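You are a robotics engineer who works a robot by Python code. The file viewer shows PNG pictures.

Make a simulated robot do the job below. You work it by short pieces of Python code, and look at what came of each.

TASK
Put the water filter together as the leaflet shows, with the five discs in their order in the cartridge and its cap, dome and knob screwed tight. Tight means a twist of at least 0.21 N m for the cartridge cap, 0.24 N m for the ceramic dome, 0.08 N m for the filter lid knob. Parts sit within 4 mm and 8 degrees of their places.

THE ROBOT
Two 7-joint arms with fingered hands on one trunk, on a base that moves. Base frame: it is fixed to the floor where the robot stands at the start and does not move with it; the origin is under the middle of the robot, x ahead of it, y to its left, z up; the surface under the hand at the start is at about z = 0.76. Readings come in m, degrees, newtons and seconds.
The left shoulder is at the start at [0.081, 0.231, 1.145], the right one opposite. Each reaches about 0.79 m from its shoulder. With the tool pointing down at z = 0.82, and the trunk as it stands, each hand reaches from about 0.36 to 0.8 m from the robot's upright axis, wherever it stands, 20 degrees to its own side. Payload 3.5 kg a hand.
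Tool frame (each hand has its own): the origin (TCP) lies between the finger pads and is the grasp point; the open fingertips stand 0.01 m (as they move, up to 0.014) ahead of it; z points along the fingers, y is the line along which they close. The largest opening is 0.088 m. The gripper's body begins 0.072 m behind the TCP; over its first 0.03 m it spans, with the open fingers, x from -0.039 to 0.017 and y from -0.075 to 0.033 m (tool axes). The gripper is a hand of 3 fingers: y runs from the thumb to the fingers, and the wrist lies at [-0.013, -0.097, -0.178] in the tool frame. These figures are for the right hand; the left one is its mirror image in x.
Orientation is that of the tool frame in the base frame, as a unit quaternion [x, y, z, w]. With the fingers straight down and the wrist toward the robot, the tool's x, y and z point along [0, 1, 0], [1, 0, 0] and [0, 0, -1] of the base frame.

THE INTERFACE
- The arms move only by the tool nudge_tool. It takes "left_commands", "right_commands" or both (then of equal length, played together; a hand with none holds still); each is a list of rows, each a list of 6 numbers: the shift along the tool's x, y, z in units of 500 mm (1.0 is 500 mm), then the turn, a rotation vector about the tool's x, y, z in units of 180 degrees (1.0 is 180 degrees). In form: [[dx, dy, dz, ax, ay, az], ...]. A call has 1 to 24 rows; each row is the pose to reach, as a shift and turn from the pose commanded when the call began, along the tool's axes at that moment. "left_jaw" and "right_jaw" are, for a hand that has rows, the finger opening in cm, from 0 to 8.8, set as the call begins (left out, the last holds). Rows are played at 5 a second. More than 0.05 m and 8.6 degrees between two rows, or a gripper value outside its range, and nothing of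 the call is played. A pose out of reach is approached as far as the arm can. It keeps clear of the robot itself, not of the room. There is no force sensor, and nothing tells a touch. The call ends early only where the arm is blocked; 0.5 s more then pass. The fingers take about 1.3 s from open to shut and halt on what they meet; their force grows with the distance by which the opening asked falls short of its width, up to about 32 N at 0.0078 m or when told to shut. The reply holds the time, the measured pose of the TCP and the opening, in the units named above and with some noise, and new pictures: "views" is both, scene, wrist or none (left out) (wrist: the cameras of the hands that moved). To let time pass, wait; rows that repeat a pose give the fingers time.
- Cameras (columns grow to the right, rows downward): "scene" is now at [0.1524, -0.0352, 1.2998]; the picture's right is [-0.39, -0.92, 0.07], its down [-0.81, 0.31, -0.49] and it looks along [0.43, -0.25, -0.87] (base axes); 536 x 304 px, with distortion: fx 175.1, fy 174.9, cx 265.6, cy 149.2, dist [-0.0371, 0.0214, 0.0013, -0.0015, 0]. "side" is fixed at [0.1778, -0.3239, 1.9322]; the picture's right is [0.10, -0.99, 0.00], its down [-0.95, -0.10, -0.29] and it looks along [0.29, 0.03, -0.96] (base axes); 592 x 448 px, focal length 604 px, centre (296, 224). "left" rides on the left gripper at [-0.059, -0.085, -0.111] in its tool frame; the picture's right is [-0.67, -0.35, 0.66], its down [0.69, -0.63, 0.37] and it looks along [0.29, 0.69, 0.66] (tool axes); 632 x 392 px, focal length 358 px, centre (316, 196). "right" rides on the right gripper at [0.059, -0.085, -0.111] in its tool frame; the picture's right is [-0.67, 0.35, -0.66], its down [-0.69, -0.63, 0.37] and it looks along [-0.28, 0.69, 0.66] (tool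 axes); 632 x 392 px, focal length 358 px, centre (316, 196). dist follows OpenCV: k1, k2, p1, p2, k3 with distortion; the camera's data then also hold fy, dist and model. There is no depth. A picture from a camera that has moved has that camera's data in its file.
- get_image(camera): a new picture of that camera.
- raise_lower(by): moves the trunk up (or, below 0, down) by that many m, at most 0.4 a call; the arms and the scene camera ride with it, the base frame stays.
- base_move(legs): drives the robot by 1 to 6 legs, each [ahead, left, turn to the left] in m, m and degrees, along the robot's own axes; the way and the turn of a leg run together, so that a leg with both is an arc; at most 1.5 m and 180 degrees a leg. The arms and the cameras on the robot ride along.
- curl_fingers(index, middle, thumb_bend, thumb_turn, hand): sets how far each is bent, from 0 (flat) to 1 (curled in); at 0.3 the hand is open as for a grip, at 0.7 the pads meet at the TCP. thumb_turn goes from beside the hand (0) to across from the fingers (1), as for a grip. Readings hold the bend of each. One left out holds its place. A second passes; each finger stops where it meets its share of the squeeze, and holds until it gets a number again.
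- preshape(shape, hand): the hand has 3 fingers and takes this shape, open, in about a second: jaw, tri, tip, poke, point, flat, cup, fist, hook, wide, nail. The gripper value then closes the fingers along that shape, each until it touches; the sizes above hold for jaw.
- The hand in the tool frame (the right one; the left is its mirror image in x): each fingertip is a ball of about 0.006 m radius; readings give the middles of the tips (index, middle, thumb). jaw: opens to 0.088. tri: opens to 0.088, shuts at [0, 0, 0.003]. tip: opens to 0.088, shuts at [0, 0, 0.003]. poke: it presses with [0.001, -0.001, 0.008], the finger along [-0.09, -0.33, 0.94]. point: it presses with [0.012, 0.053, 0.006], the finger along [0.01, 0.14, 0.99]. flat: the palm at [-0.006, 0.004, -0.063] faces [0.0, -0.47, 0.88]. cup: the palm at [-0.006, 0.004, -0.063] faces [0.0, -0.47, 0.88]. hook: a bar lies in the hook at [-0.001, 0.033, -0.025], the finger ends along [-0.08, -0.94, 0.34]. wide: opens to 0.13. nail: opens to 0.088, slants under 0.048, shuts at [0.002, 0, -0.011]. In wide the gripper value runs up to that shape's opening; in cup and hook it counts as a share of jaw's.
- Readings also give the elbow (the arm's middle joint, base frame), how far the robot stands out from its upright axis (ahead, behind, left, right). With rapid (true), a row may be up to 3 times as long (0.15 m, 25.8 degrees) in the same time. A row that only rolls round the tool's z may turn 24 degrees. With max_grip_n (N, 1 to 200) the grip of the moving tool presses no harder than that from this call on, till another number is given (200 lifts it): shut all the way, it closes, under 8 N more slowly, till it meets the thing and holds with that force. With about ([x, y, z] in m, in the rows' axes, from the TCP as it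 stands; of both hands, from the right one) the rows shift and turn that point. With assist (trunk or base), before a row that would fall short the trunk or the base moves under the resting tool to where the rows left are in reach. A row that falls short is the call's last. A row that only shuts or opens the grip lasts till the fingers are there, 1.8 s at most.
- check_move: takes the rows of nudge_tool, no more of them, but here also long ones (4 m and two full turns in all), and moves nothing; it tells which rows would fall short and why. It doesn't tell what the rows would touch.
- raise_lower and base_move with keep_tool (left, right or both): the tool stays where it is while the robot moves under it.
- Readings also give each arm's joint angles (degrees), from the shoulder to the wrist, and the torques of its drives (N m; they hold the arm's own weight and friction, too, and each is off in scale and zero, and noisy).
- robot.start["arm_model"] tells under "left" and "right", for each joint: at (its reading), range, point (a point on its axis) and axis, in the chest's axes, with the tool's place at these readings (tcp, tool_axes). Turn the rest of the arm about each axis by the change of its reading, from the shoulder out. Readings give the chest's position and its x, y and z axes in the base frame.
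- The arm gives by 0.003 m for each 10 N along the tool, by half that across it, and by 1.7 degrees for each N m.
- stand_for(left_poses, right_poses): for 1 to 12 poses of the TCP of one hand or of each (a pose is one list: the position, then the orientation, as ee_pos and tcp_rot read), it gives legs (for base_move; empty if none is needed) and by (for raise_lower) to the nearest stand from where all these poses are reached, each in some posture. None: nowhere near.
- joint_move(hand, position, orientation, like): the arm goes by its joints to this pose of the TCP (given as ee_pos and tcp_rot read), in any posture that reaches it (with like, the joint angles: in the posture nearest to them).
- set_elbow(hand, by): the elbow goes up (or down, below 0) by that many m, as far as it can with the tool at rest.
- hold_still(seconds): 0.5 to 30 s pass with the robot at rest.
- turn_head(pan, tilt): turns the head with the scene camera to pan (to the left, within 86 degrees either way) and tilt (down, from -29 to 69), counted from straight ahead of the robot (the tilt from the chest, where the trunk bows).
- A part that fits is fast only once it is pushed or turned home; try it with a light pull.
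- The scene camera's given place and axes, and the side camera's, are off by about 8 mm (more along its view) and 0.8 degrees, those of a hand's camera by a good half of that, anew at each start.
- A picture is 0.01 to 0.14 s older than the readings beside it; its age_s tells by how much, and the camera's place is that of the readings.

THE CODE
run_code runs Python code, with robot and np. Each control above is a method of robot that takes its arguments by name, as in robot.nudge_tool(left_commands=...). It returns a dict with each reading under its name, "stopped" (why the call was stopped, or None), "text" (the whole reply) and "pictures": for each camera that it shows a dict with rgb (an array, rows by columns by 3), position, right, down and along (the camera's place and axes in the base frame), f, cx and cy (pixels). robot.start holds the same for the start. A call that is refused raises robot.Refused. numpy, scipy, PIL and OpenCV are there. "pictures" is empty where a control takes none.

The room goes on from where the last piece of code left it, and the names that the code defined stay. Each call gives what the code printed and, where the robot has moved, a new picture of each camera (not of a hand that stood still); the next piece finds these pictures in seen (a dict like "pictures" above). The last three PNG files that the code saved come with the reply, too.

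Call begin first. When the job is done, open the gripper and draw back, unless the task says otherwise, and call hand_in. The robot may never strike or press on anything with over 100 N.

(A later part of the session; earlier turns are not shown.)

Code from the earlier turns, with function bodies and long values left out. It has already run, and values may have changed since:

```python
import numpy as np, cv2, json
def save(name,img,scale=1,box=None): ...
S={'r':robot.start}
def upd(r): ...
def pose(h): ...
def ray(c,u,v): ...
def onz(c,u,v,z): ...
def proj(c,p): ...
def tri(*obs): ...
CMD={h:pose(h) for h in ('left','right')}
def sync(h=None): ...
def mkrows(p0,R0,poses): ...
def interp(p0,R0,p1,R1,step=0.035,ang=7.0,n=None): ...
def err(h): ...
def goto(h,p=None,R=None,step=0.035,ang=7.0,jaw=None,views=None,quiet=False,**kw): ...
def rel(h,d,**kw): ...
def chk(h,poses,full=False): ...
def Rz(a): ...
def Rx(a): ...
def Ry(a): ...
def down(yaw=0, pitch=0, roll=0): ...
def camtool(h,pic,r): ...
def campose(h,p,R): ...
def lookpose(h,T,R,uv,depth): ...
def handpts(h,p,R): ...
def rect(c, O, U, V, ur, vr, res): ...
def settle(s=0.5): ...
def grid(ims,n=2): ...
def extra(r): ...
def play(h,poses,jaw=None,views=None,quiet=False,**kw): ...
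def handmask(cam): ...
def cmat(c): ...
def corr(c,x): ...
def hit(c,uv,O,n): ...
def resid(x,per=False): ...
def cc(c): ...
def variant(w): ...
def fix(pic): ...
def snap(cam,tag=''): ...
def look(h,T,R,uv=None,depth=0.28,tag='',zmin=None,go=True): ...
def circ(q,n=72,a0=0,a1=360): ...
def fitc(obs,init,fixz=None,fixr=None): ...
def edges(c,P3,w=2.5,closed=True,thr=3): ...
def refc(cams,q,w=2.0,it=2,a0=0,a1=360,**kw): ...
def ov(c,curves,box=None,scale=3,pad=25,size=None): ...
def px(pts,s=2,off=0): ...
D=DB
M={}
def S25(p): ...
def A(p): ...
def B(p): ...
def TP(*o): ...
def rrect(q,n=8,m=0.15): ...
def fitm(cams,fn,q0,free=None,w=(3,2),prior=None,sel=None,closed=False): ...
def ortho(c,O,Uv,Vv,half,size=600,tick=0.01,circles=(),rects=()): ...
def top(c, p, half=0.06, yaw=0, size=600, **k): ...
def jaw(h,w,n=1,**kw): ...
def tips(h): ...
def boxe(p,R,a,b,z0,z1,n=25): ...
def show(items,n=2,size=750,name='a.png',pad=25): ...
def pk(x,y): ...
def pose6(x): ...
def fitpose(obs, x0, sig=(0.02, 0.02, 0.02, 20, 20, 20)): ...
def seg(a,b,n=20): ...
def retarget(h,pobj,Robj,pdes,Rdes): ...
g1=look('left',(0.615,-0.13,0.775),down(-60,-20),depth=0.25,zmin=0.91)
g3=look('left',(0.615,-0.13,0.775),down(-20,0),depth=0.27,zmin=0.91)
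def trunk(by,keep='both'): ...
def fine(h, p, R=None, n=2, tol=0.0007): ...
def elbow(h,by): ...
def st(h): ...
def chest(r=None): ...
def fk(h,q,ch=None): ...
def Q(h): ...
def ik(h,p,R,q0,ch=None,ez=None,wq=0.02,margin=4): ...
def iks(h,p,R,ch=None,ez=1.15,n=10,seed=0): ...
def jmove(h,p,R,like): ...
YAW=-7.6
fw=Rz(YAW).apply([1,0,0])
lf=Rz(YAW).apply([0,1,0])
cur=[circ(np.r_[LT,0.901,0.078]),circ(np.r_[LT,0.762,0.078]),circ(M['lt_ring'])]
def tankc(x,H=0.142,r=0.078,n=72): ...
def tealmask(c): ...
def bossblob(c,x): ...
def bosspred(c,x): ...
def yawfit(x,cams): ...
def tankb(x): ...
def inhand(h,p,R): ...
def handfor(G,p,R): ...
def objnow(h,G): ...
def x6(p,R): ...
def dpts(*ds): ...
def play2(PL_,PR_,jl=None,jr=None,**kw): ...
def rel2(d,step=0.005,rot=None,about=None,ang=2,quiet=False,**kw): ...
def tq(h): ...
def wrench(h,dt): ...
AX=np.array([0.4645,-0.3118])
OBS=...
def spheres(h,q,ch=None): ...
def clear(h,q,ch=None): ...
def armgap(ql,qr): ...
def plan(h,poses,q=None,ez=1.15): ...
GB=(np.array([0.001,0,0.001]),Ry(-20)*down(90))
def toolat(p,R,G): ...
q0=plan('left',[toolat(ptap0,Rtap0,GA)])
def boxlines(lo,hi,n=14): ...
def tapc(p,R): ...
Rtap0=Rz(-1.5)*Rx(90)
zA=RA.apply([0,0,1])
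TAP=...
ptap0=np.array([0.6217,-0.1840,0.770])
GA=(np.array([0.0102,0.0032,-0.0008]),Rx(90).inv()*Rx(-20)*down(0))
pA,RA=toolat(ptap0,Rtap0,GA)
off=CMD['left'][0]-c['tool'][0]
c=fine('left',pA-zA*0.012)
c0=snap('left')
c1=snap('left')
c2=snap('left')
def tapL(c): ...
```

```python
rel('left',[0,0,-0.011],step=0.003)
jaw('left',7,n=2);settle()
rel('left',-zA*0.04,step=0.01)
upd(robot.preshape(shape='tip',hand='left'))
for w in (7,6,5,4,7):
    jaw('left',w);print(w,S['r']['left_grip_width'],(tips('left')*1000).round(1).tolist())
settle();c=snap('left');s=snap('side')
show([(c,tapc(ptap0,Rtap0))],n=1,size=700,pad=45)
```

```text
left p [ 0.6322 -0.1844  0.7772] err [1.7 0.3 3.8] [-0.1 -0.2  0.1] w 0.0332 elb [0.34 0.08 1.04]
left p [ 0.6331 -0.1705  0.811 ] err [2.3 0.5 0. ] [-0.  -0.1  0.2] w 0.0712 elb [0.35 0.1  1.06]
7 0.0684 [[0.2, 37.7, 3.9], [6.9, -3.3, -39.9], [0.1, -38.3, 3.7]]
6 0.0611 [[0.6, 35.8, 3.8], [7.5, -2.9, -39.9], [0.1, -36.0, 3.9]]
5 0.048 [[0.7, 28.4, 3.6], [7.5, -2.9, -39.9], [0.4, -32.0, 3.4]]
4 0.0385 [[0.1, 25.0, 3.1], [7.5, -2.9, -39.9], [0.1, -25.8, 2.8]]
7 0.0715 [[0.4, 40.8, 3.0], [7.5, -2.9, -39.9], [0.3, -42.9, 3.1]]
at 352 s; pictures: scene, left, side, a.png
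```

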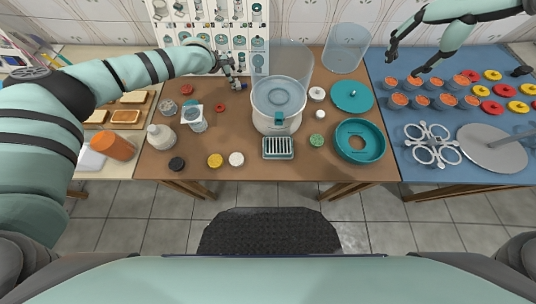

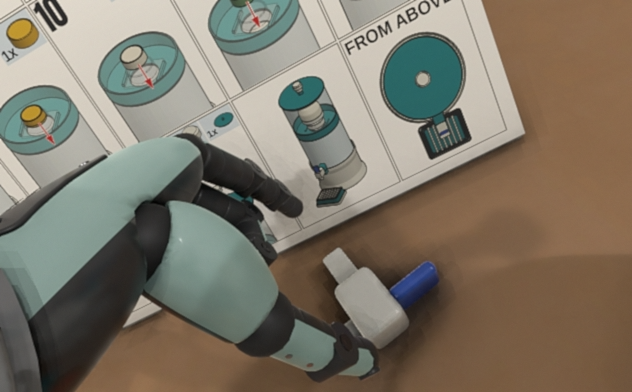

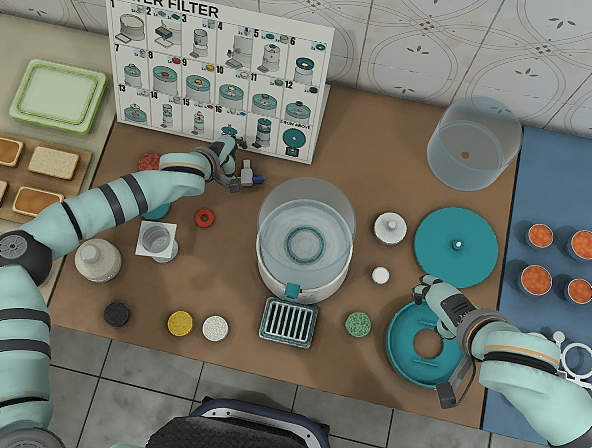

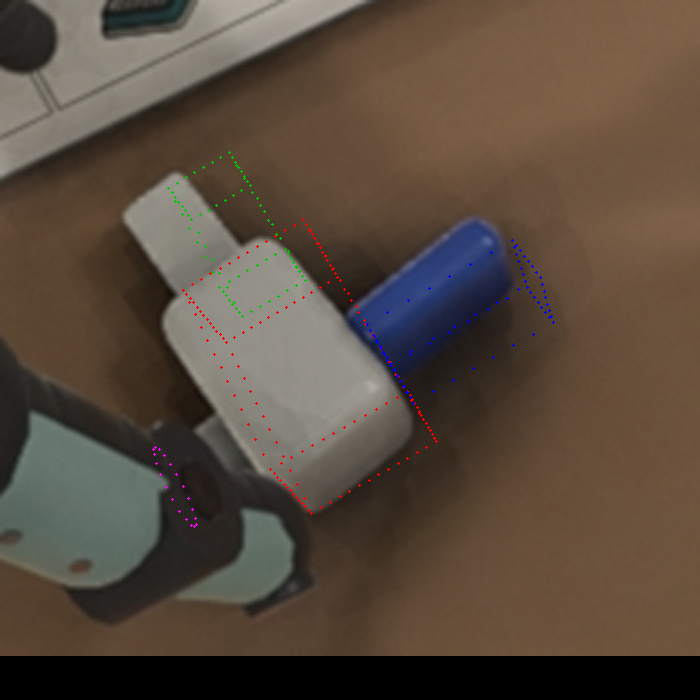

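```python
x,e=fitpose([([[0.0355,0.0058,-0.0058]],[(123,213)]),([[0.0355,0.0058,0.0058]],[(177,170)]),
 (seg((-0.0145,-0.0095,-0.01),(-0.0145,-0.0095,0.01)),[(340,497),(390,462)]),
 (seg((-0.015,0.0100,-0.0102),(0.015,0.0100,-0.0102)),[(185,360),(230,425)]),
 (seg((-0.003,0.0075,0.011),(-0.003,0.0075,0.034)),[(370,295),(450,230)])],np.r_[ptap0,90,0,5],sig=(.02,.02,.0001,.01,.01,30))
print(x,e);ptap0,Rtap0=pose6(x)
GA=(np.array([0.0102,0.0030,-0.0012]),Rx(90).inv()*Rx(-20)*down(0))
pA,RA=toolat(ptap0,Rtap0,GA);zA=RA.apply([0,0,1]);print(pA)
off=CMD['left'][0]-c['tool'][0]
goto('left',pA-zA*0.03+off,RA,step=0.008,ang=3)
goto('left',pA-zA*0.012+off,RA,step=0.008,jaw=6.6)
c3=fine('left',pA-zA*0.012)
rel('left',zA*0.012,step=0.004)
settle();c0=snap('left');print(c0['tool'][0]-pA,tips('left'))
jaw('left',5.8);c1=snap('left');print(tips('left'))
def tipc(c,h='left',t=None):
    p,R=c['tool'];out=[]
    for q in (c['tips'] if t is None else t):
        ctr=p+R.apply(q);a=np.radians(np.arange(0,360,12));out.append(ctr+0.006*(np.outer(np.cos(a),c['right'])+np.outer(np.sin(a),c['down'])))
    return [np.vstack(out)]
show([(k,tapc(ptap0,Rtap0)+tipc(k)) for k in (c,c0,c1)],n=3,size=520,pad=15)
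```

```text
[ 0.6227 -0.1804  0.77   89.9999  0.      7.3664] [-0.2  1.2  0.3  1.2 -2.9 -4.2  0.4  0.4  0.5  0.8]
[ 0.6327 -0.1779  0.773 ]
left p [ 0.6317 -0.1686  0.8025] err [1.7 0.  1.2] [ 0.  -0.3 -0.1] w 0.0715 elb [0.34 0.1  1.05]
left p [ 0.6312 -0.1753  0.7856] err [ 0.4 -0.5  1.2] [ 0.  -0.3 -0.1] w 0.0644 elb [0.34 0.09 1.04]
fine left [ 0.6322 -0.1735  0.7847] [0.  0.4 0.4]
left p [ 0.6317 -0.1775  0.7748] err [-0.   0.3  2.9] [-0.1 -0.2 -0.1] w 0.0672 elb [0.34 0.08 1.03]
[-0.0003  0.0008  0.0011] [[-0.0003  0.0387  0.0039]
 [ 0.008  -0.0032 -0.0388]
 [-0.0011 -0.0398  0.0024]]
[[ 0.0004  0.035   0.0036]
 [ 0.008  -0.0032 -0.0388]
 [ 0.     -0.036   0.0022]]
at 359 s; pictures: scene, left, side, a.png
```

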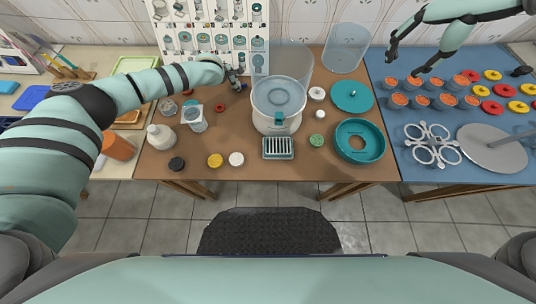

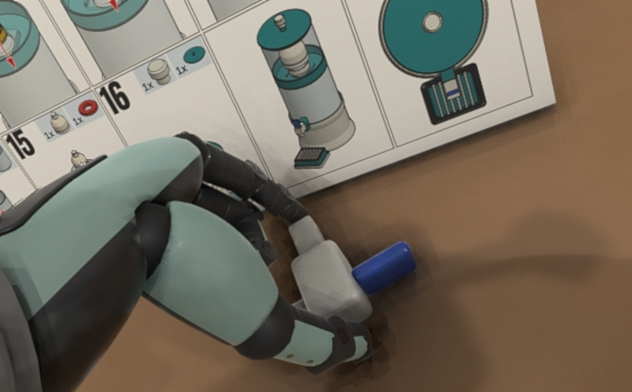

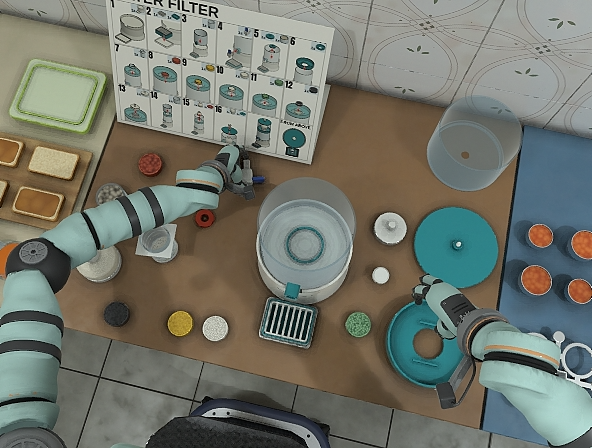

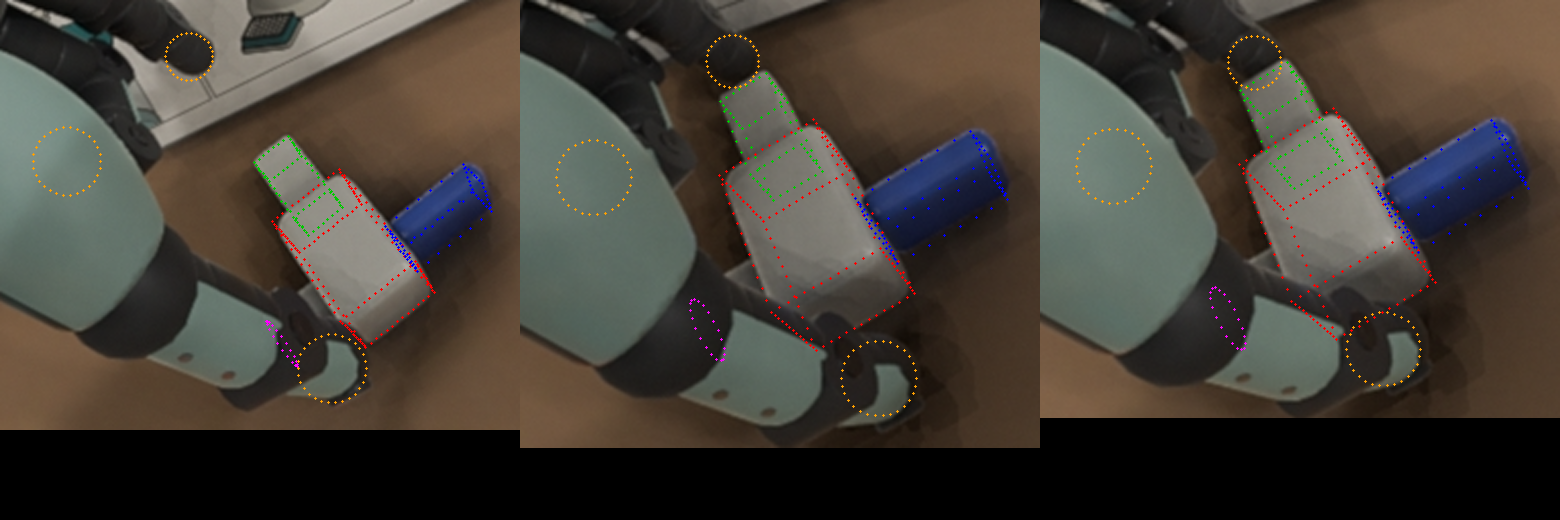

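```python
rel('left',[0,-0.0005,-0.0008],quiet=True)
jaw('left',0,max_grip_n=8);settle();c1=snap('left');print(tips('left'),S['r']['left_grip_width'])
rel('left',[0,0,0.012],step=0.003);settle(1);c2=snap('left');print(tips('left'))
s=snap('side')
show([(k,tapc(*tapL(k))) for k in (c1,c2)]+[(s,[circ(M['cart_top'])],(110,190,230,310))],n=3,size=520,pad=25)
```

```text
[[ 0.0009  0.0293  0.0033]
 [ 0.0075 -0.0033 -0.0468]
 [-0.0001 -0.0308  0.0023]] 0.0476
left p [ 0.6332 -0.1793  0.7846] err [ 1.5 -1.   1.5] [ 0.  -0.3 -0.1] w 0.0476 elb [0.34 0.09 1.04]
[[ 0.0009  0.0293  0.0033]
 [ 0.0073 -0.0021 -0.049 ]
 [-0.0001 -0.0308  0.0023]]
at 363 s; pictures: scene, left, side, a.png
```

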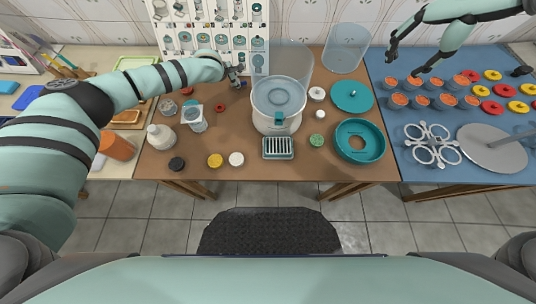

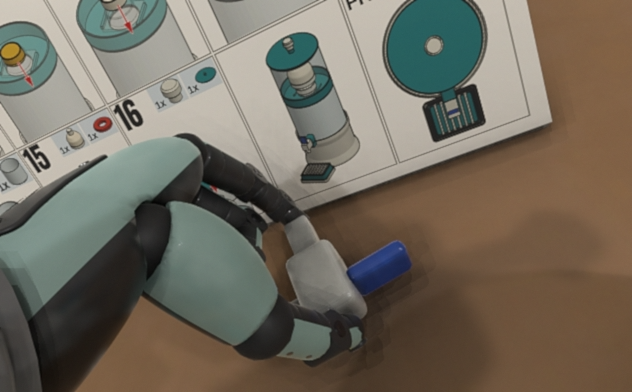

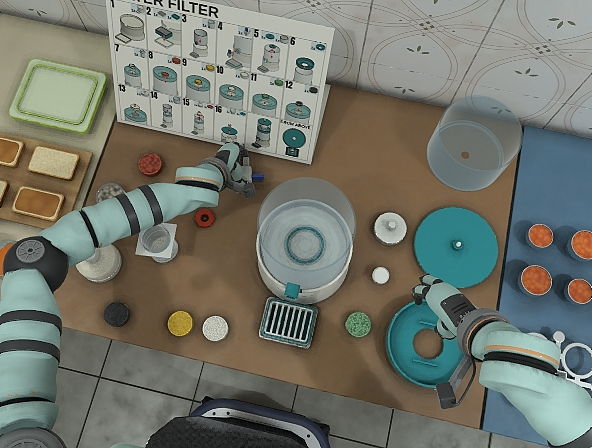

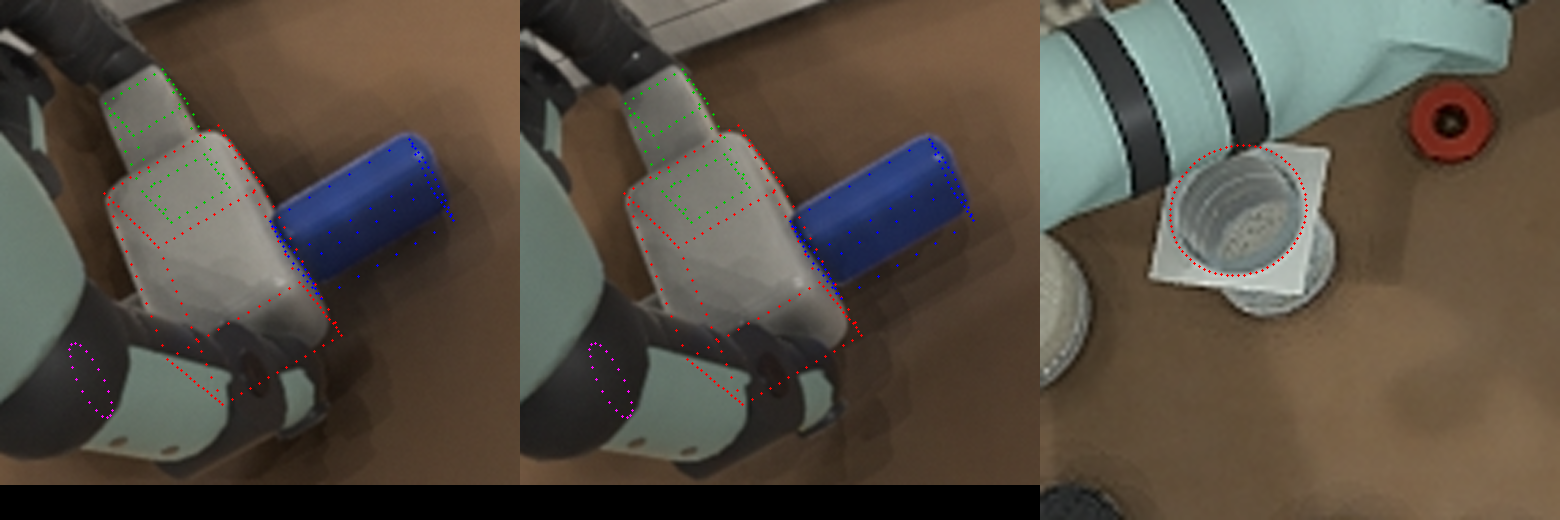

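```python
def sgo(h,p=None,R=None,step=0.025,ang=6,ez=1.03,chunk=4,jaw=None,cmin=0.02,**kw):
    p0,R0=CMD[h];p=p0 if p is None else p;R=R0 if R is None else R
    ps=interp(p0,R0,p,R,step,ang)
    for i in range(0,len(ps),chunk):
        r=play(h,ps[i:i+chunk],jaw=jaw if i==0 else None,**kw)
        if r['bad']: st(h);print(Q(h));return False
        z=r[h+'_elbow'][2]
        if z<ez:
            r=upd(robot.set_elbow(hand=h,by=float(ez+0.06-z)))
        cl_=clear(h,Q(h))
        if cl_[0]<cmin and cl_[1]!='table': print('  near',cl_)
    st(h);return True
pH=np.array([0.38,-0.12,0.93]);RH=Rz(-20)*Rx(40)
sgo('left',[0.60,-0.15,0.87],step=0.015)
pl_,Rl_=toolat(pH,RH,GA)
sgo('left',[0.50,-0.125,0.93],Rz(-15)*Rx(-40)*down(0),step=0.02,ang=5)
sgo('left',pl_,Rl_,step=0.02,ang=5);print(Q('left'),tips('left'))
settle();c=snap('left')
pB,RB=toolat(pH,RH,GB);zB=RB.apply([0,0,1])
plan('right',[([0.33,-0.35,1.12],down(50,10)),(pB-zB*0.1,RB),(pB,RB)])
show([(c,tapc(*tapL(c)))],n=1,size=600,pad=25)
```

```text
left p [ 0.6009 -0.1502  0.8698] err [ 0.9 -0.2 -0.2] [-0.1 -0.   0. ] w 0.0474 elb [0.33 0.14 1.09]
left p [ 0.499  -0.1239  0.9303] err [-1.   1.1  0.3] [-0.1  0.1  0.3] w 0.0473 elb [0.26 0.23 1.13]
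left p [ 0.391  -0.1202  0.9308] err [ 0.4  0.4 -0.2] [ 0.  -0.2  0.1] w 0.047 elb [0.16 0.28 1.03]
[ 24.5  76.1 -32.3 121.4 140.7 -22.6  12.9] [[-0.0003  0.0282  0.0026]
 [ 0.0073 -0.0021 -0.049 ]
 [-0.0003 -0.0315  0.0016]]
right [ 0.33 -0.35  1.12] e 0.0 [ 83.  70. -32. 131. 118. -83.  52.] elb [ 0.18 -0.71  1.16] (0.175, 'filter', 16)
right [ 0.328 -0.166  1.003] e 0.0 [ 90.  45. -84. 139.  14. -62.  93.] elb [ 0.28 -0.6   1.12] (0.104, 'filter', 13)
right [ 0.381 -0.121  0.931] e 0.0 [ 100.   32. -103.  119.   -6.  -57.  116.] elb [ 0.3  -0.53  1.14] (0.056, 'filter', 12)
at 371 s; pictures: scene, left, side, a.png
```

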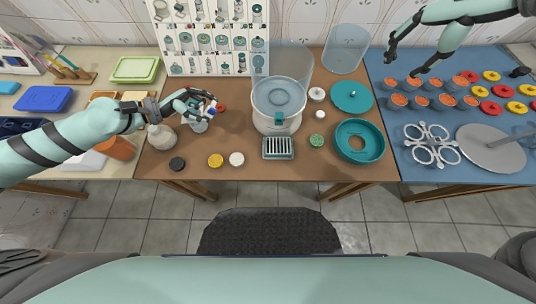

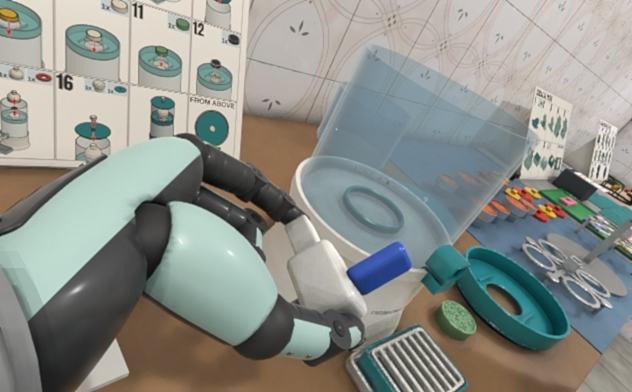

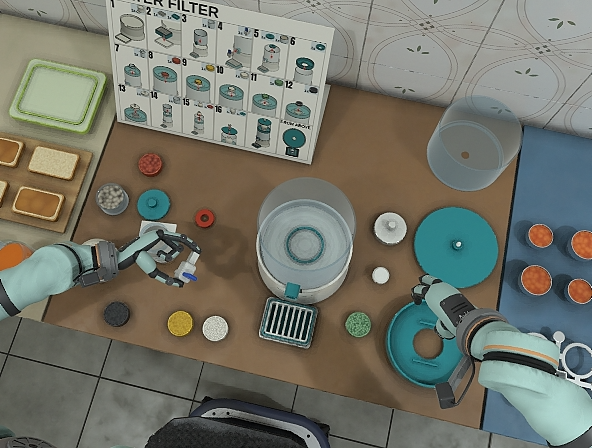

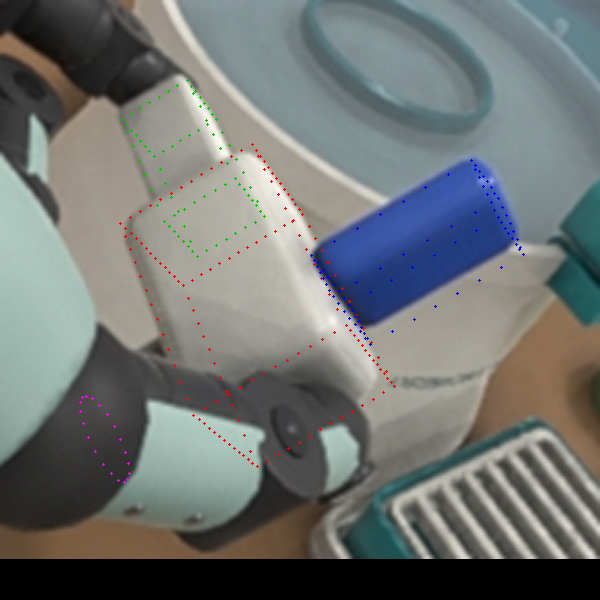

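```python
sgo('right',[0.31,-0.33,1.11],down(50,10),jaw=3.8)
sgo('right',pB-zB*0.12+[0,0,0.02],RB)
ptH,RtH=tapL(snap('left'));print(ptH)
pB,RB=toolat(ptH,RtH,GB);Zl=RtH.apply([0,0,1])
sgo('right',pB+Zl*0.055,RB,step=0.015)
cr=fine('right',pB+Zl*0.055);cl=snap('left');print(Q('right'),tips('right'))
ptH,RtH=tapL(cl)
show([(k,tapc(ptH,RtH)) for k in (cr,cl)],n=2,size=700,pad=45)
```

```text
right p [ 0.3043 -0.3281  1.1109] err [-5.7  1.9  0.9] [-0.3 -0.1 -0.2] w 0.0379 elb [ 0.18 -0.7   1.19]
NOTE ["right hand out of reach, approached as far as the arm can: row 4 (row 4: the arm would meet the robot's body; short by 0.003 m and 1.0 degrees)"]
STOPPED None
right p [ 0.3125 -0.2409  1.0709] err [0. 0. 0.] [0. 0. 0.] w 0.038 elb [ 0.19 -0.38  0.9 ]
[  50.4  -14.1   -9.3  144.2  102.6 -164.5   65.7]
[ 0.3814 -0.1195  0.9299]
right p [ 0.3695 -0.1577  0.9722] err [-0.5 -4.1 -0.6] [-0.4  0.1 -0. ] w 0.038 elb [ 0.28 -0.6   1.09]
fine right [ 0.369  -0.1542  0.972 ] [-1.  -0.5 -0.8]
[ 85.7  41.7 -82.7 129.3   8.6 -52.2  86.8] [[ 0.007   0.0258  0.0033]
 [-0.0074  0.0249  0.0035]
 [ 0.0003 -0.0254  0.0021]]
at 385 s; pictures: scene, right, side, a.png
```

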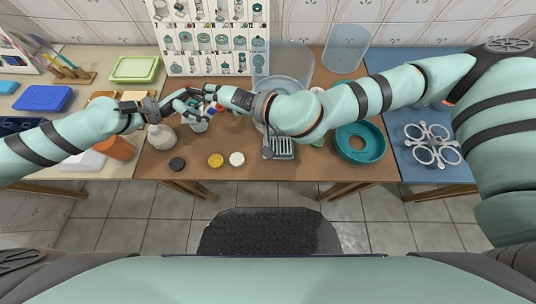

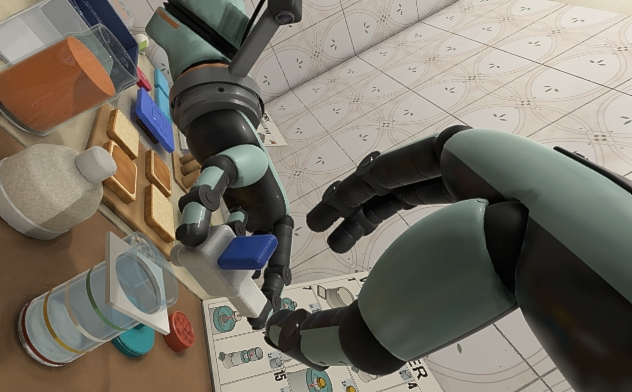

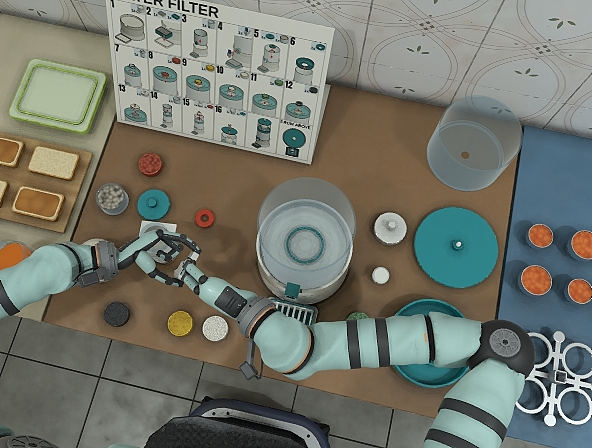

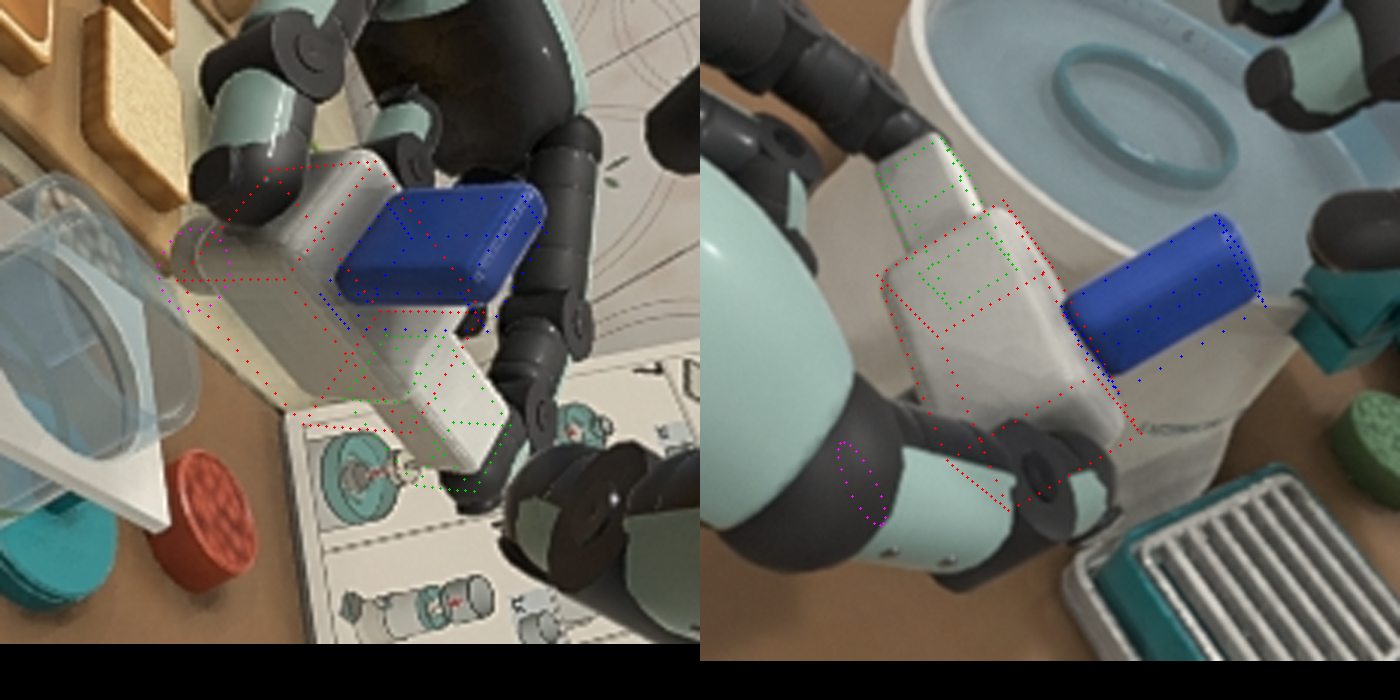

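```python
_sgo=sgo
def sgo(*a,**k):
    if not _sgo(*a,**k): raise RuntimeError('move fell short')
pB,RB=toolat(ptH,RtH,GB);pB=pB+RB.apply([0.0008,0.0012,0])
off=CMD['right'][0]-cr['tool'][0]
sgo('right',pB+Zl*0.02+off,RB,step=0.008)
cr=fine('right',pB+Zl*0.02)
rel('right',-Zl*0.02,step=0.005)
settle();cr=snap('right');cl=snap('left');print(cr['tool'][0]-pB,tips('left'),tips('right'))
tr=[(np.array(cr['tips'])),]
def tipsw(c_view,c_hand):
    p,R=c_hand['tool'];out=[];a=np.radians(np.arange(0,360,12))
    for q in c_hand['tips']:
        out.append(p+R.apply(q)+0.006*(np.outer(np.cos(a),c_view['right'])+np.outer(np.sin(a),c_view['down'])))
    return [np.vstack(out)]
show([(k,tapc(ptH,RtH)+tipsw(k,cr)) for k in (cr,cl)],n=2,size=700,pad=25)
```

```text
right p [ 0.3759 -0.1297  0.946 ] err [-2.1 -1.8 -1.4] [-0.6  0.1  0.1] w 0.038 elb [ 0.28 -0.57  1.06]
fine right [ 0.3768 -0.1308  0.9465] [ 0.3 -0.  -0.4]
right p [ 0.3821 -0.1208  0.9313] err [ 0.1 -3.7 -0.9] [-0.6  0.  -0. ] w 0.038 elb [ 0.28 -0.56  1.05]
[ 0.001  -0.0014 -0.0006] [[-0.0006  0.03    0.0033]
 [ 0.0073 -0.0021 -0.049 ]
 [ 0.0024 -0.0316  0.0019]] [[ 0.007   0.0258  0.0033]
 [-0.0074  0.0249  0.0035]
 [ 0.0003 -0.0254  0.0021]]
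at 391 s; pictures: scene, right, side, a.png
```

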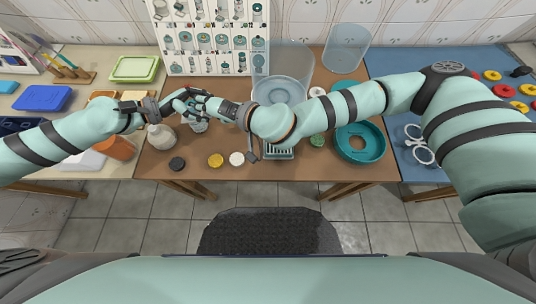

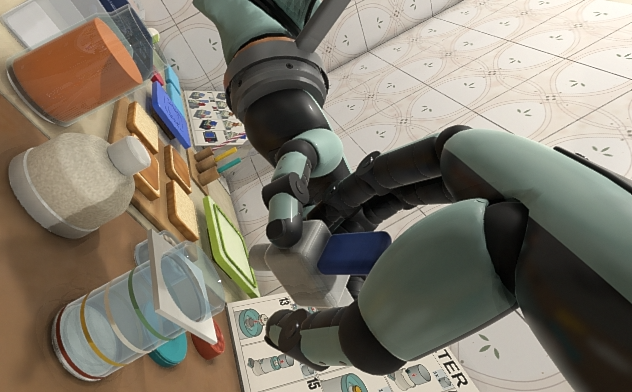

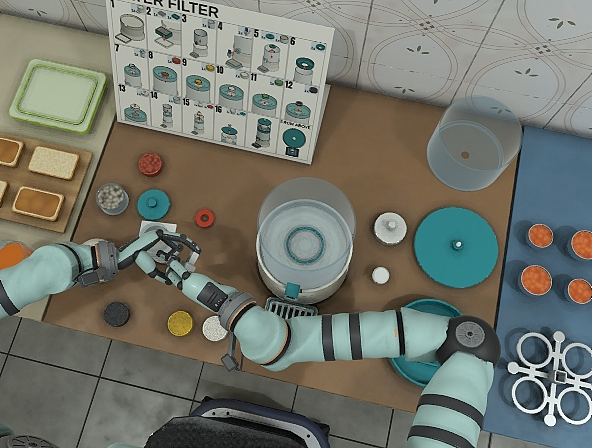

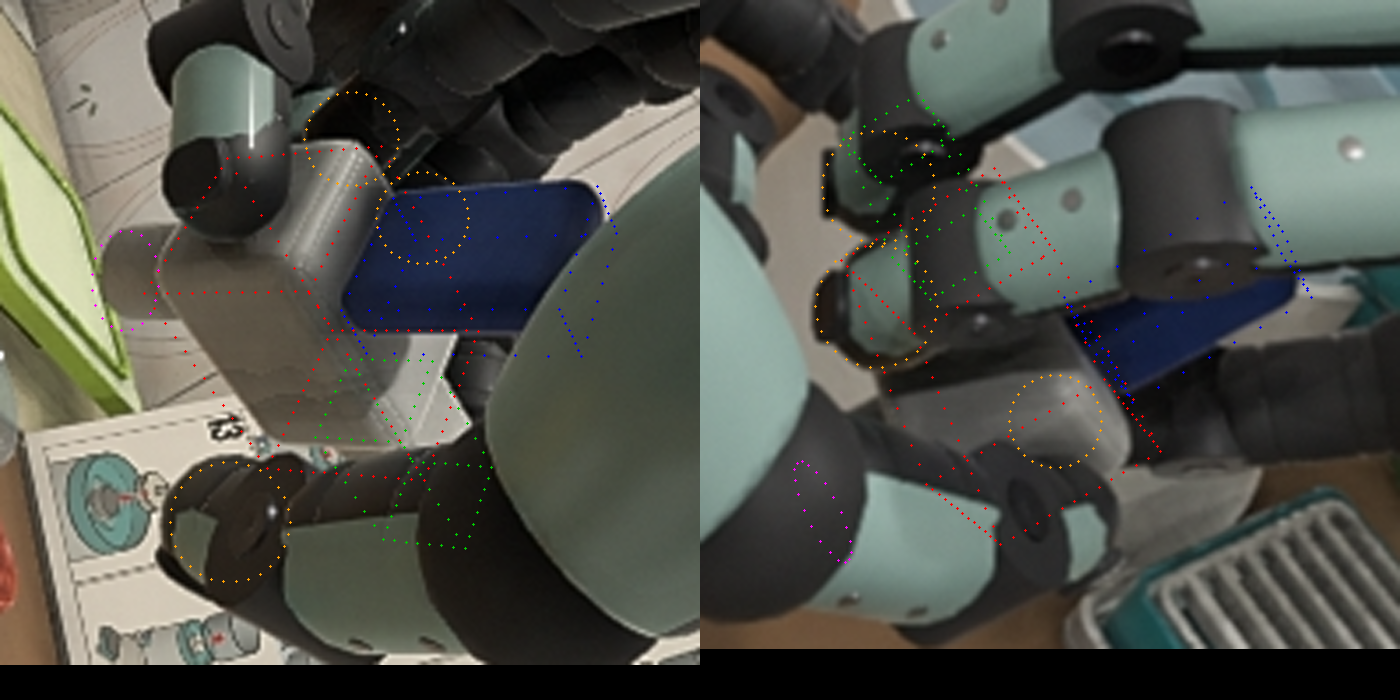

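```python
rel('right',RB.apply([0.001,0.002,0]),step=0.002)
jaw('right',2.6);jaw('right',0,max_grip_n=12);settle();print(tips('right'),S['r']['right_grip_width'],tips('left'))
c0=snap('right');l0=snap('left')
show([(c0,[],(220,170,420,370)),(l0,[],(220,170,420,370))],n=2,size=650)
```

```text
right p [ 0.3799 -0.1175  0.9308] err [-1.8 -2.4 -2.5] [-0.6  0.1  0. ] w 0.038 elb [ 0.28 -0.56  1.05]
[[ 0.0074  0.0142  0.0031]
 [-0.0075  0.0152  0.0041]
 [ 0.0008 -0.0153  0.0018]] 0.0167 [[-0.0001  0.0288  0.0026]
 [ 0.0073 -0.0021 -0.049 ]
 [-0.0001 -0.0303  0.0022]]
at 394 s; pictures: scene, right, side, a.png
```

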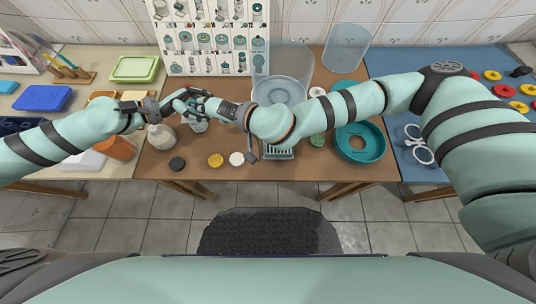

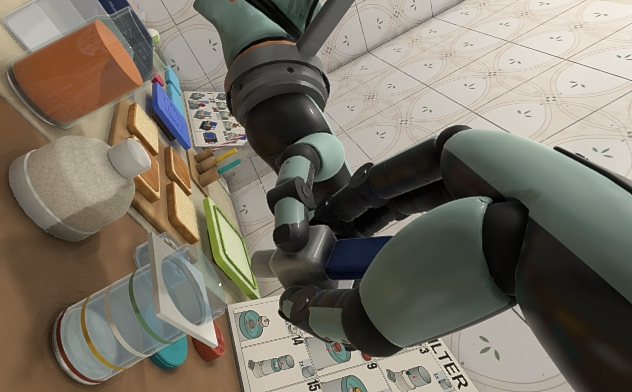

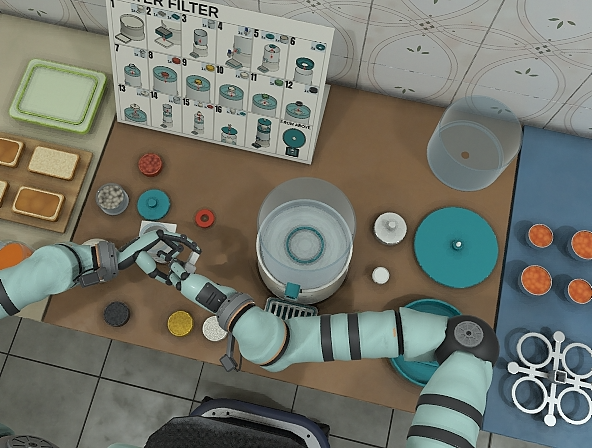

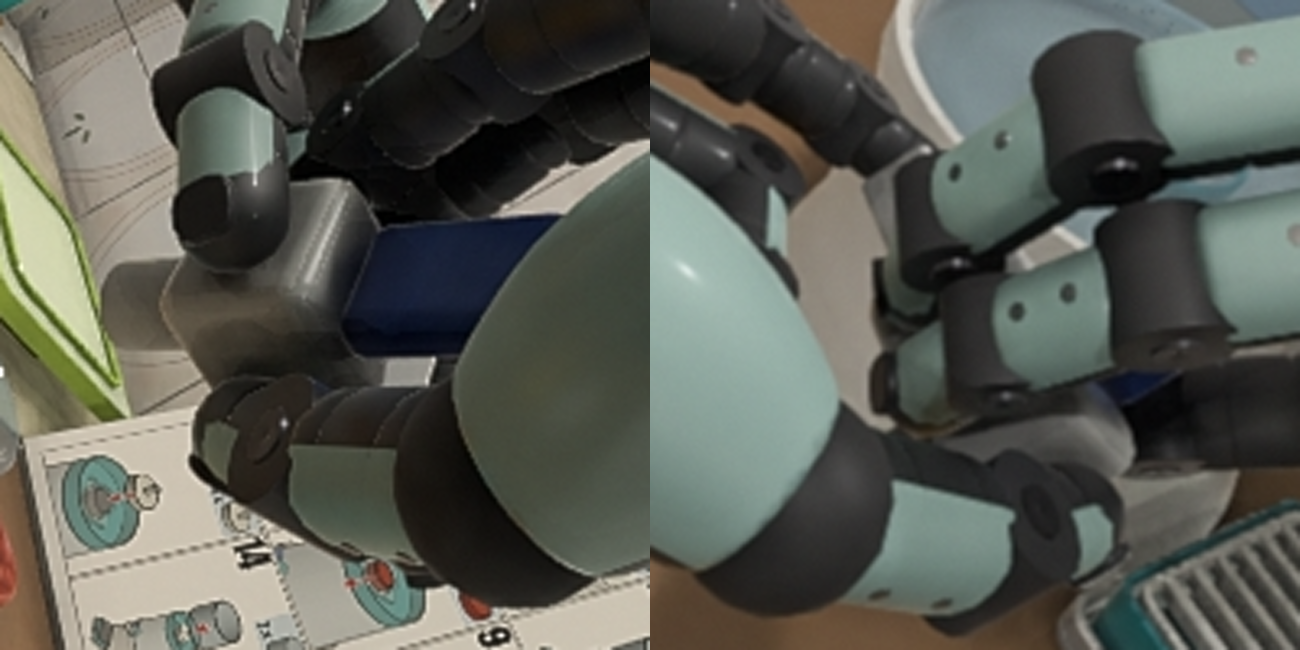

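```python
jaw('left',7.5,n=2);print(tips('left'),tips('right'))
zA=CMD['left'][1].apply([0,0,1])
rel('left',-zA*0.025-Zl*0.012,step=0.006)
rel('left',-zA*0.03+[0,0,0.005],step=0.01)
settle();cr=snap('right');cl=snap('left');print(tips('right'))
def objin(c,G):
    p,R=c['tool'];Rr=R*G[1].inv();return p-Rr.apply(G[0]),Rr
show([(k,tapc(*objin(cr,GB))) for k in (cr,cl)],n=2,size=700,pad=25)
```

```text
[[-0.0003  0.0435  0.0035]
 [ 0.0082 -0.0041 -0.0392]
 [ 0.0007 -0.0445  0.0027]] [[ 0.0078  0.0136  0.003 ]
 [-0.0067  0.0144  0.0029]
 [ 0.0008 -0.0153  0.0018]]
left p [ 0.402  -0.0909  0.9317] err [0.7 0.4 1.3] [-0.  -0.   0.2] w 0.0762 elb [0.14 0.28 1.03]
left p [ 0.4122 -0.0648  0.9449] err [ 1.3 -0.  -0.7] [-0.1  0.   0.1] w 0.0762 elb [0.14 0.29 1.02]
[[ 0.0079  0.0135  0.0037]
 [-0.0082  0.0148  0.0041]
 [ 0.0008 -0.0153  0.0018]]
at 400 s; pictures: scene, left, side, a.png
```

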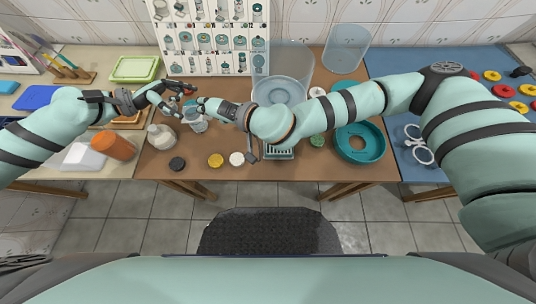

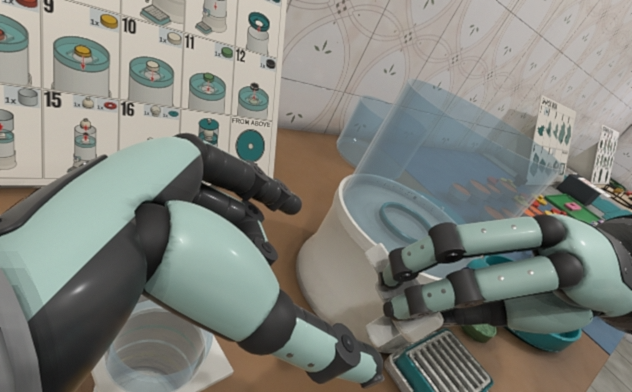

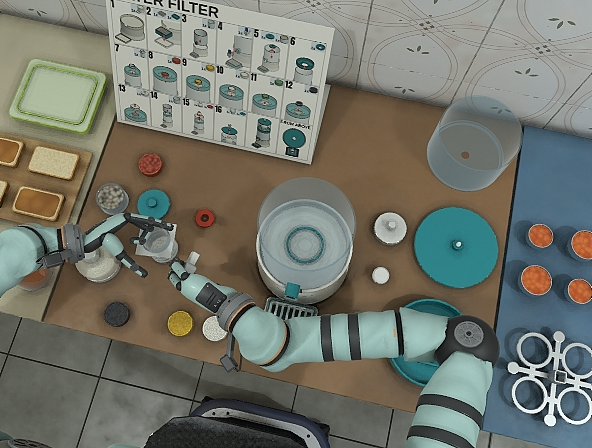

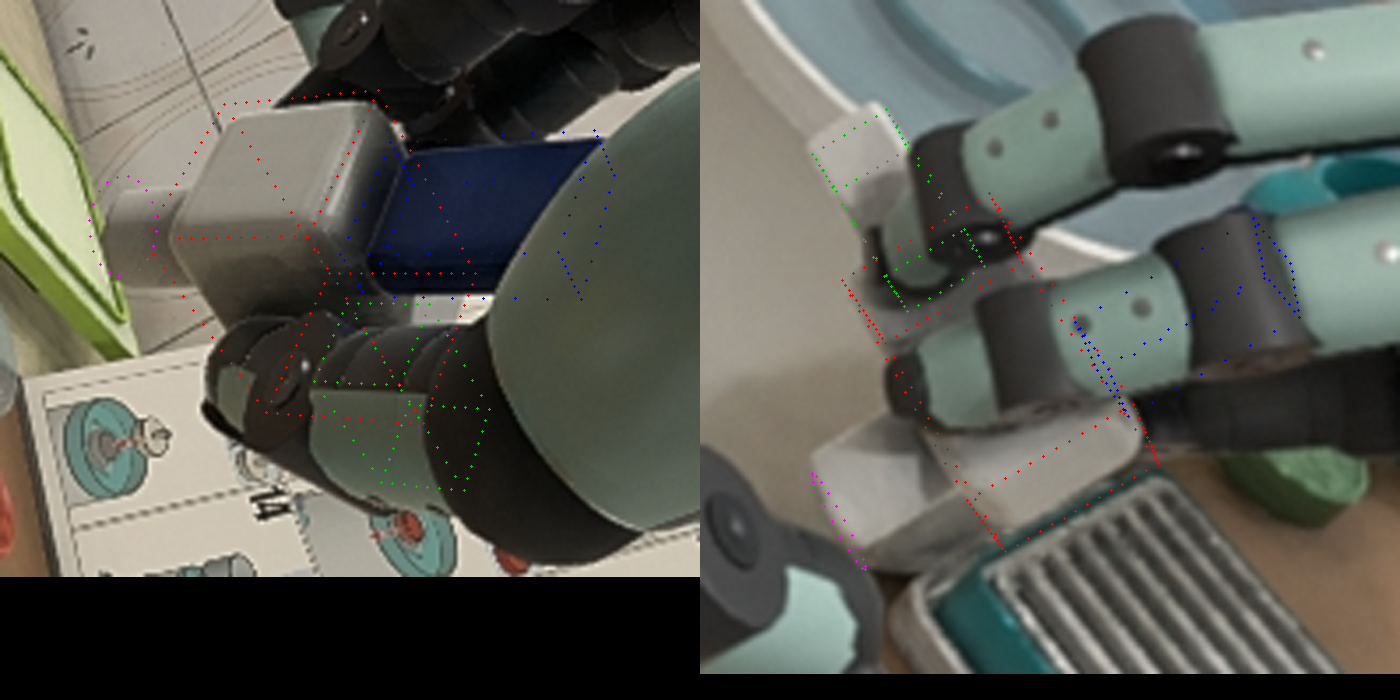

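```python
def pathchk(h,wps,q=None,ez=1.12,verbose=False):
    p0,R0=CMD[h];q=Q(h) if q is None else q;out=[]
    for p,R in wps:
        for pp,RR in interp(p0,R0,np.array(p,float),R,0.04,12):
            q,e,el=ik(h,pp,RR,q,ez=ez);out.append((e,q[3],clear(h,q),q.copy()))
            if verbose: print(pp.round(3),round(e,1),q.round(0),el.round(2),clear(h,q))
        p0,R0=np.array(p,float),R
    print(h,'max err',round(max(o[0] for o in out),1),'j4',round(min(o[1] for o in out)),round(max(o[1] for o in out)),'min clear',min(o[2] for o in out),'end',q.round(0))
    return q
pins=np.r_[AX,0.884]-fw*(0.0985+0.015)
Rins=Rz(YAW)
w1=toolat(pins-fw*0.035+lf*0.08+[0,0,0.02],Rz(YAW-5)*Rx(10),GB);w2=toolat(pins-fw*0.035,Rins,GB)
pathchk('right',[w1,w2,toolat(pins,Rins,GB)])
for y,pi in((-85,30),(-95,35),(-75,25),(-100,20)):
    p=lookpose('left',pins+fw*0.01,down(y,pi),(470,200),0.2);print(y,pi,campose('left',p,down(y,pi))['position']);plan('left',[(p,down(y,pi))])
```

```text
right max err 0.0 j4 125 137 min clear (0.028, 'filter', 16) end [ 86.  58. -83. 130.  68. -49.  21.]
-85 30 [ 0.3446 -0.1113  0.9944]
left [ 0.414 -0.234  0.94 ] e 0.0 [ 74.  67. -71. 115. 127. -22. -39.] elb [0.3 0.2 1.1] (0.006, 'filter', 16)
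-95 35 [ 0.378  -0.1023  0.9777]
left [ 0.425 -0.239  0.935] e 0.0 [ 72.  62. -69. 104. 159. -36. -68.] elb [0.31 0.18 1.08] (-0.0, 'filter', 16)
-75 25 [ 0.3151 -0.1271  1.0104]
left [ 0.404 -0.23   0.945] e 0.0 [ 74.  68. -69. 125.  78. -25.  19.] elb [0.29 0.2  1.1 ] (0.011, 'filter', 16)
-100 20 [ 0.3897 -0.1349  1.0253]
left [ 0.427 -0.26   0.949] e 0.0 [ 83.  56. -70. 100. 140. -48. -40.] elb [0.34 0.14 1.11] (-0.003, 'filter', 16)
at 400 s; pictures: none, as the robot has not moved
```

```python
def tipclear(h,p,R,w=0.04):
    pts=p+R.apply([[0,w/2+0.006,0.003],[0,-w/2-0.006,0.003],[0,w/2+0.015,-0.035],[0,-w/2-0.015,-0.035]])
    return min((round(float(np.hypot(max(0,np.hypot(c[0]-o[0],c[1]-o[1])-o[2]),max(0,c[2]-o[3]))-0.008),3),k) for c in pts for k,o in OBS.items())
elbow('left',0.08)
sgo('left',[0.40,-0.07,1.0],down(-85,35),jaw=3)
sgo('right',*w1,step=0.02,ang=5);sgo('right',*w2,step=0.015,ang=3)
Rv=down(-92,38);pv=lookpose('left',pins+fw*0.01,Rv,(470,190),0.26);print(pv,tipclear('left',pv,Rv),campose('left',pv,Rv)['position']);pathchk('left',[(pv,Rv)])
```

```text
['left hand out of reach, approached as far as the arm can: row 1'] None [0.1507, 0.2939, 1.061] [20.4, 81.9, -26.2, 114.9, 162.3, -33.3, 0.5]
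left p [ 0.3994 -0.0709  1.0012] err [-0.6 -0.9  1.2] [ 0.1 -0.   0.2] w 0.0313 elb [0.17 0.29 1.07]
right p [ 0.3266 -0.2176  0.9029] err [-2.2 -4.3 -2.1] [-0.4 -0.  -0.1] w 0.017 elb [ 0.28 -0.58  1.19]
right p [ 0.3184 -0.2964  0.884 ] err [ 0.1 -4.1 -1. ] [-0.2  0.1 -0.2] w 0.0168 elb [ 0.25 -0.61  1.23]
[ 0.4288 -0.1711  0.9512] (0.028, 'filter') [ 0.3748 -0.0349  0.9873]
left max err 0.0 j4 107 114 min clear (0.069, 'filter', 16) end [ 57.  69. -52. 107. 160. -45. -66.]
at 412 s; pictures: scene, right, left, side
```

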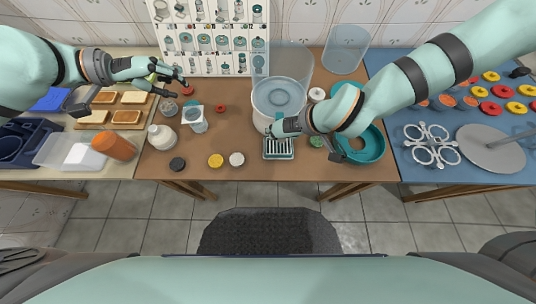

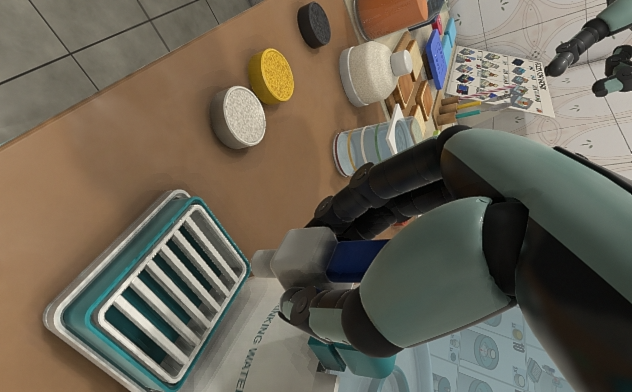

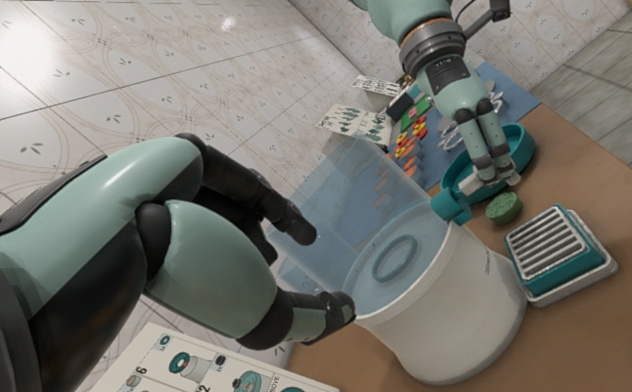

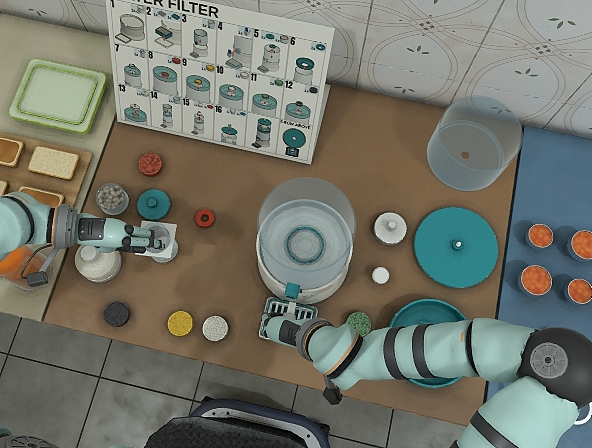

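```python
Rv=down(-88,35);pv=lookpose('left',pins+fw*0.005,Rv,(480,180),0.25);print(tipclear('left',pv,Rv))
sgo('left',pv,Rv,step=0.02);settle();v1=snap('left');print(Q('left'))
Rv2=down(-55,22);pv2=lookpose('left',pins+fw*0.005,Rv2,(480,180),0.25);print(pv2,tipclear('left',pv2,Rv2));pathchk('left',[(pv2,Rv2)])
if tipclear('left',pv2,Rv2)[0]>0.015:
    sgo('left',pv2,Rv2,step=0.02);settle();v2=snap('left')
cr=snap('right');s=snap('side')
def bossc(x):
    p,R=pose6(x)
    return [p+R.apply(np.vstack([boxlines((-0.0985,-0.0115,0),(-0.077,0.0115,0.035),10)])),p+R.apply(boxlines((-0.0965,-0.0065,0.0175),(-0.0964,0.0065,0.0305),8))]
xT=np.r_[AX,0.860,0,0,YAW]
cur=tapc(*objin(cr,GB))+bossc(xT)
show([(k,cur) for k in (v1,v2,cr,s)],n=2,size=750,pad=10)
```

```text
(0.023, 'filter')
left p [ 0.4243 -0.1774  0.9554] err [-0.3 -0.8  1.5] [ 0.2 -0.   0.2] w 0.0313 elb [0.25 0.23 1.05]
[ 54.5  70.3 -47.8 112.7 145.8 -38.9 -52.7]
[ 0.3586 -0.1746  0.9788] (0.052, 'filter')
left max err 20.8 j4 126 140 min clear (0.008, 'table', 4) end [  34.   19.   -3.  140.   90. -119.   43.]
NOTE ['left hand out of reach, approached as far as the arm can: row 2 (row 2: joint 4 at its end (1 is at the shoulder); short by 0.005 m and 3.0 degrees)']
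STOPPED None
left p [ 0.3639 -0.1755  0.9774] err [0. 0. 0.] [0. 0. 0.] w 0.0313 elb [0.23 0.21 0.96]
[ 37.5  54.  -18.9 144.2  76.6 -77.3  46.4]
Traceback (most recent call last):
  File "code72", line 6, in <module>
    sgo('left',pv2,Rv2,step=0.02);settle();v2=snap('left')
    ~~~^^^^^^^^^^^^^^^^^^^^^^^^^^
  File "code67", line 4, in sgo
    if not _sgo(*a,**k): raise RuntimeError('move fell short')
                         ^^^^^^^^^^^^^^^^^^^^^^^^^^^^^^^^^^^^^
RuntimeError: move fell short
at 420 s; pictures: scene, left, side
```

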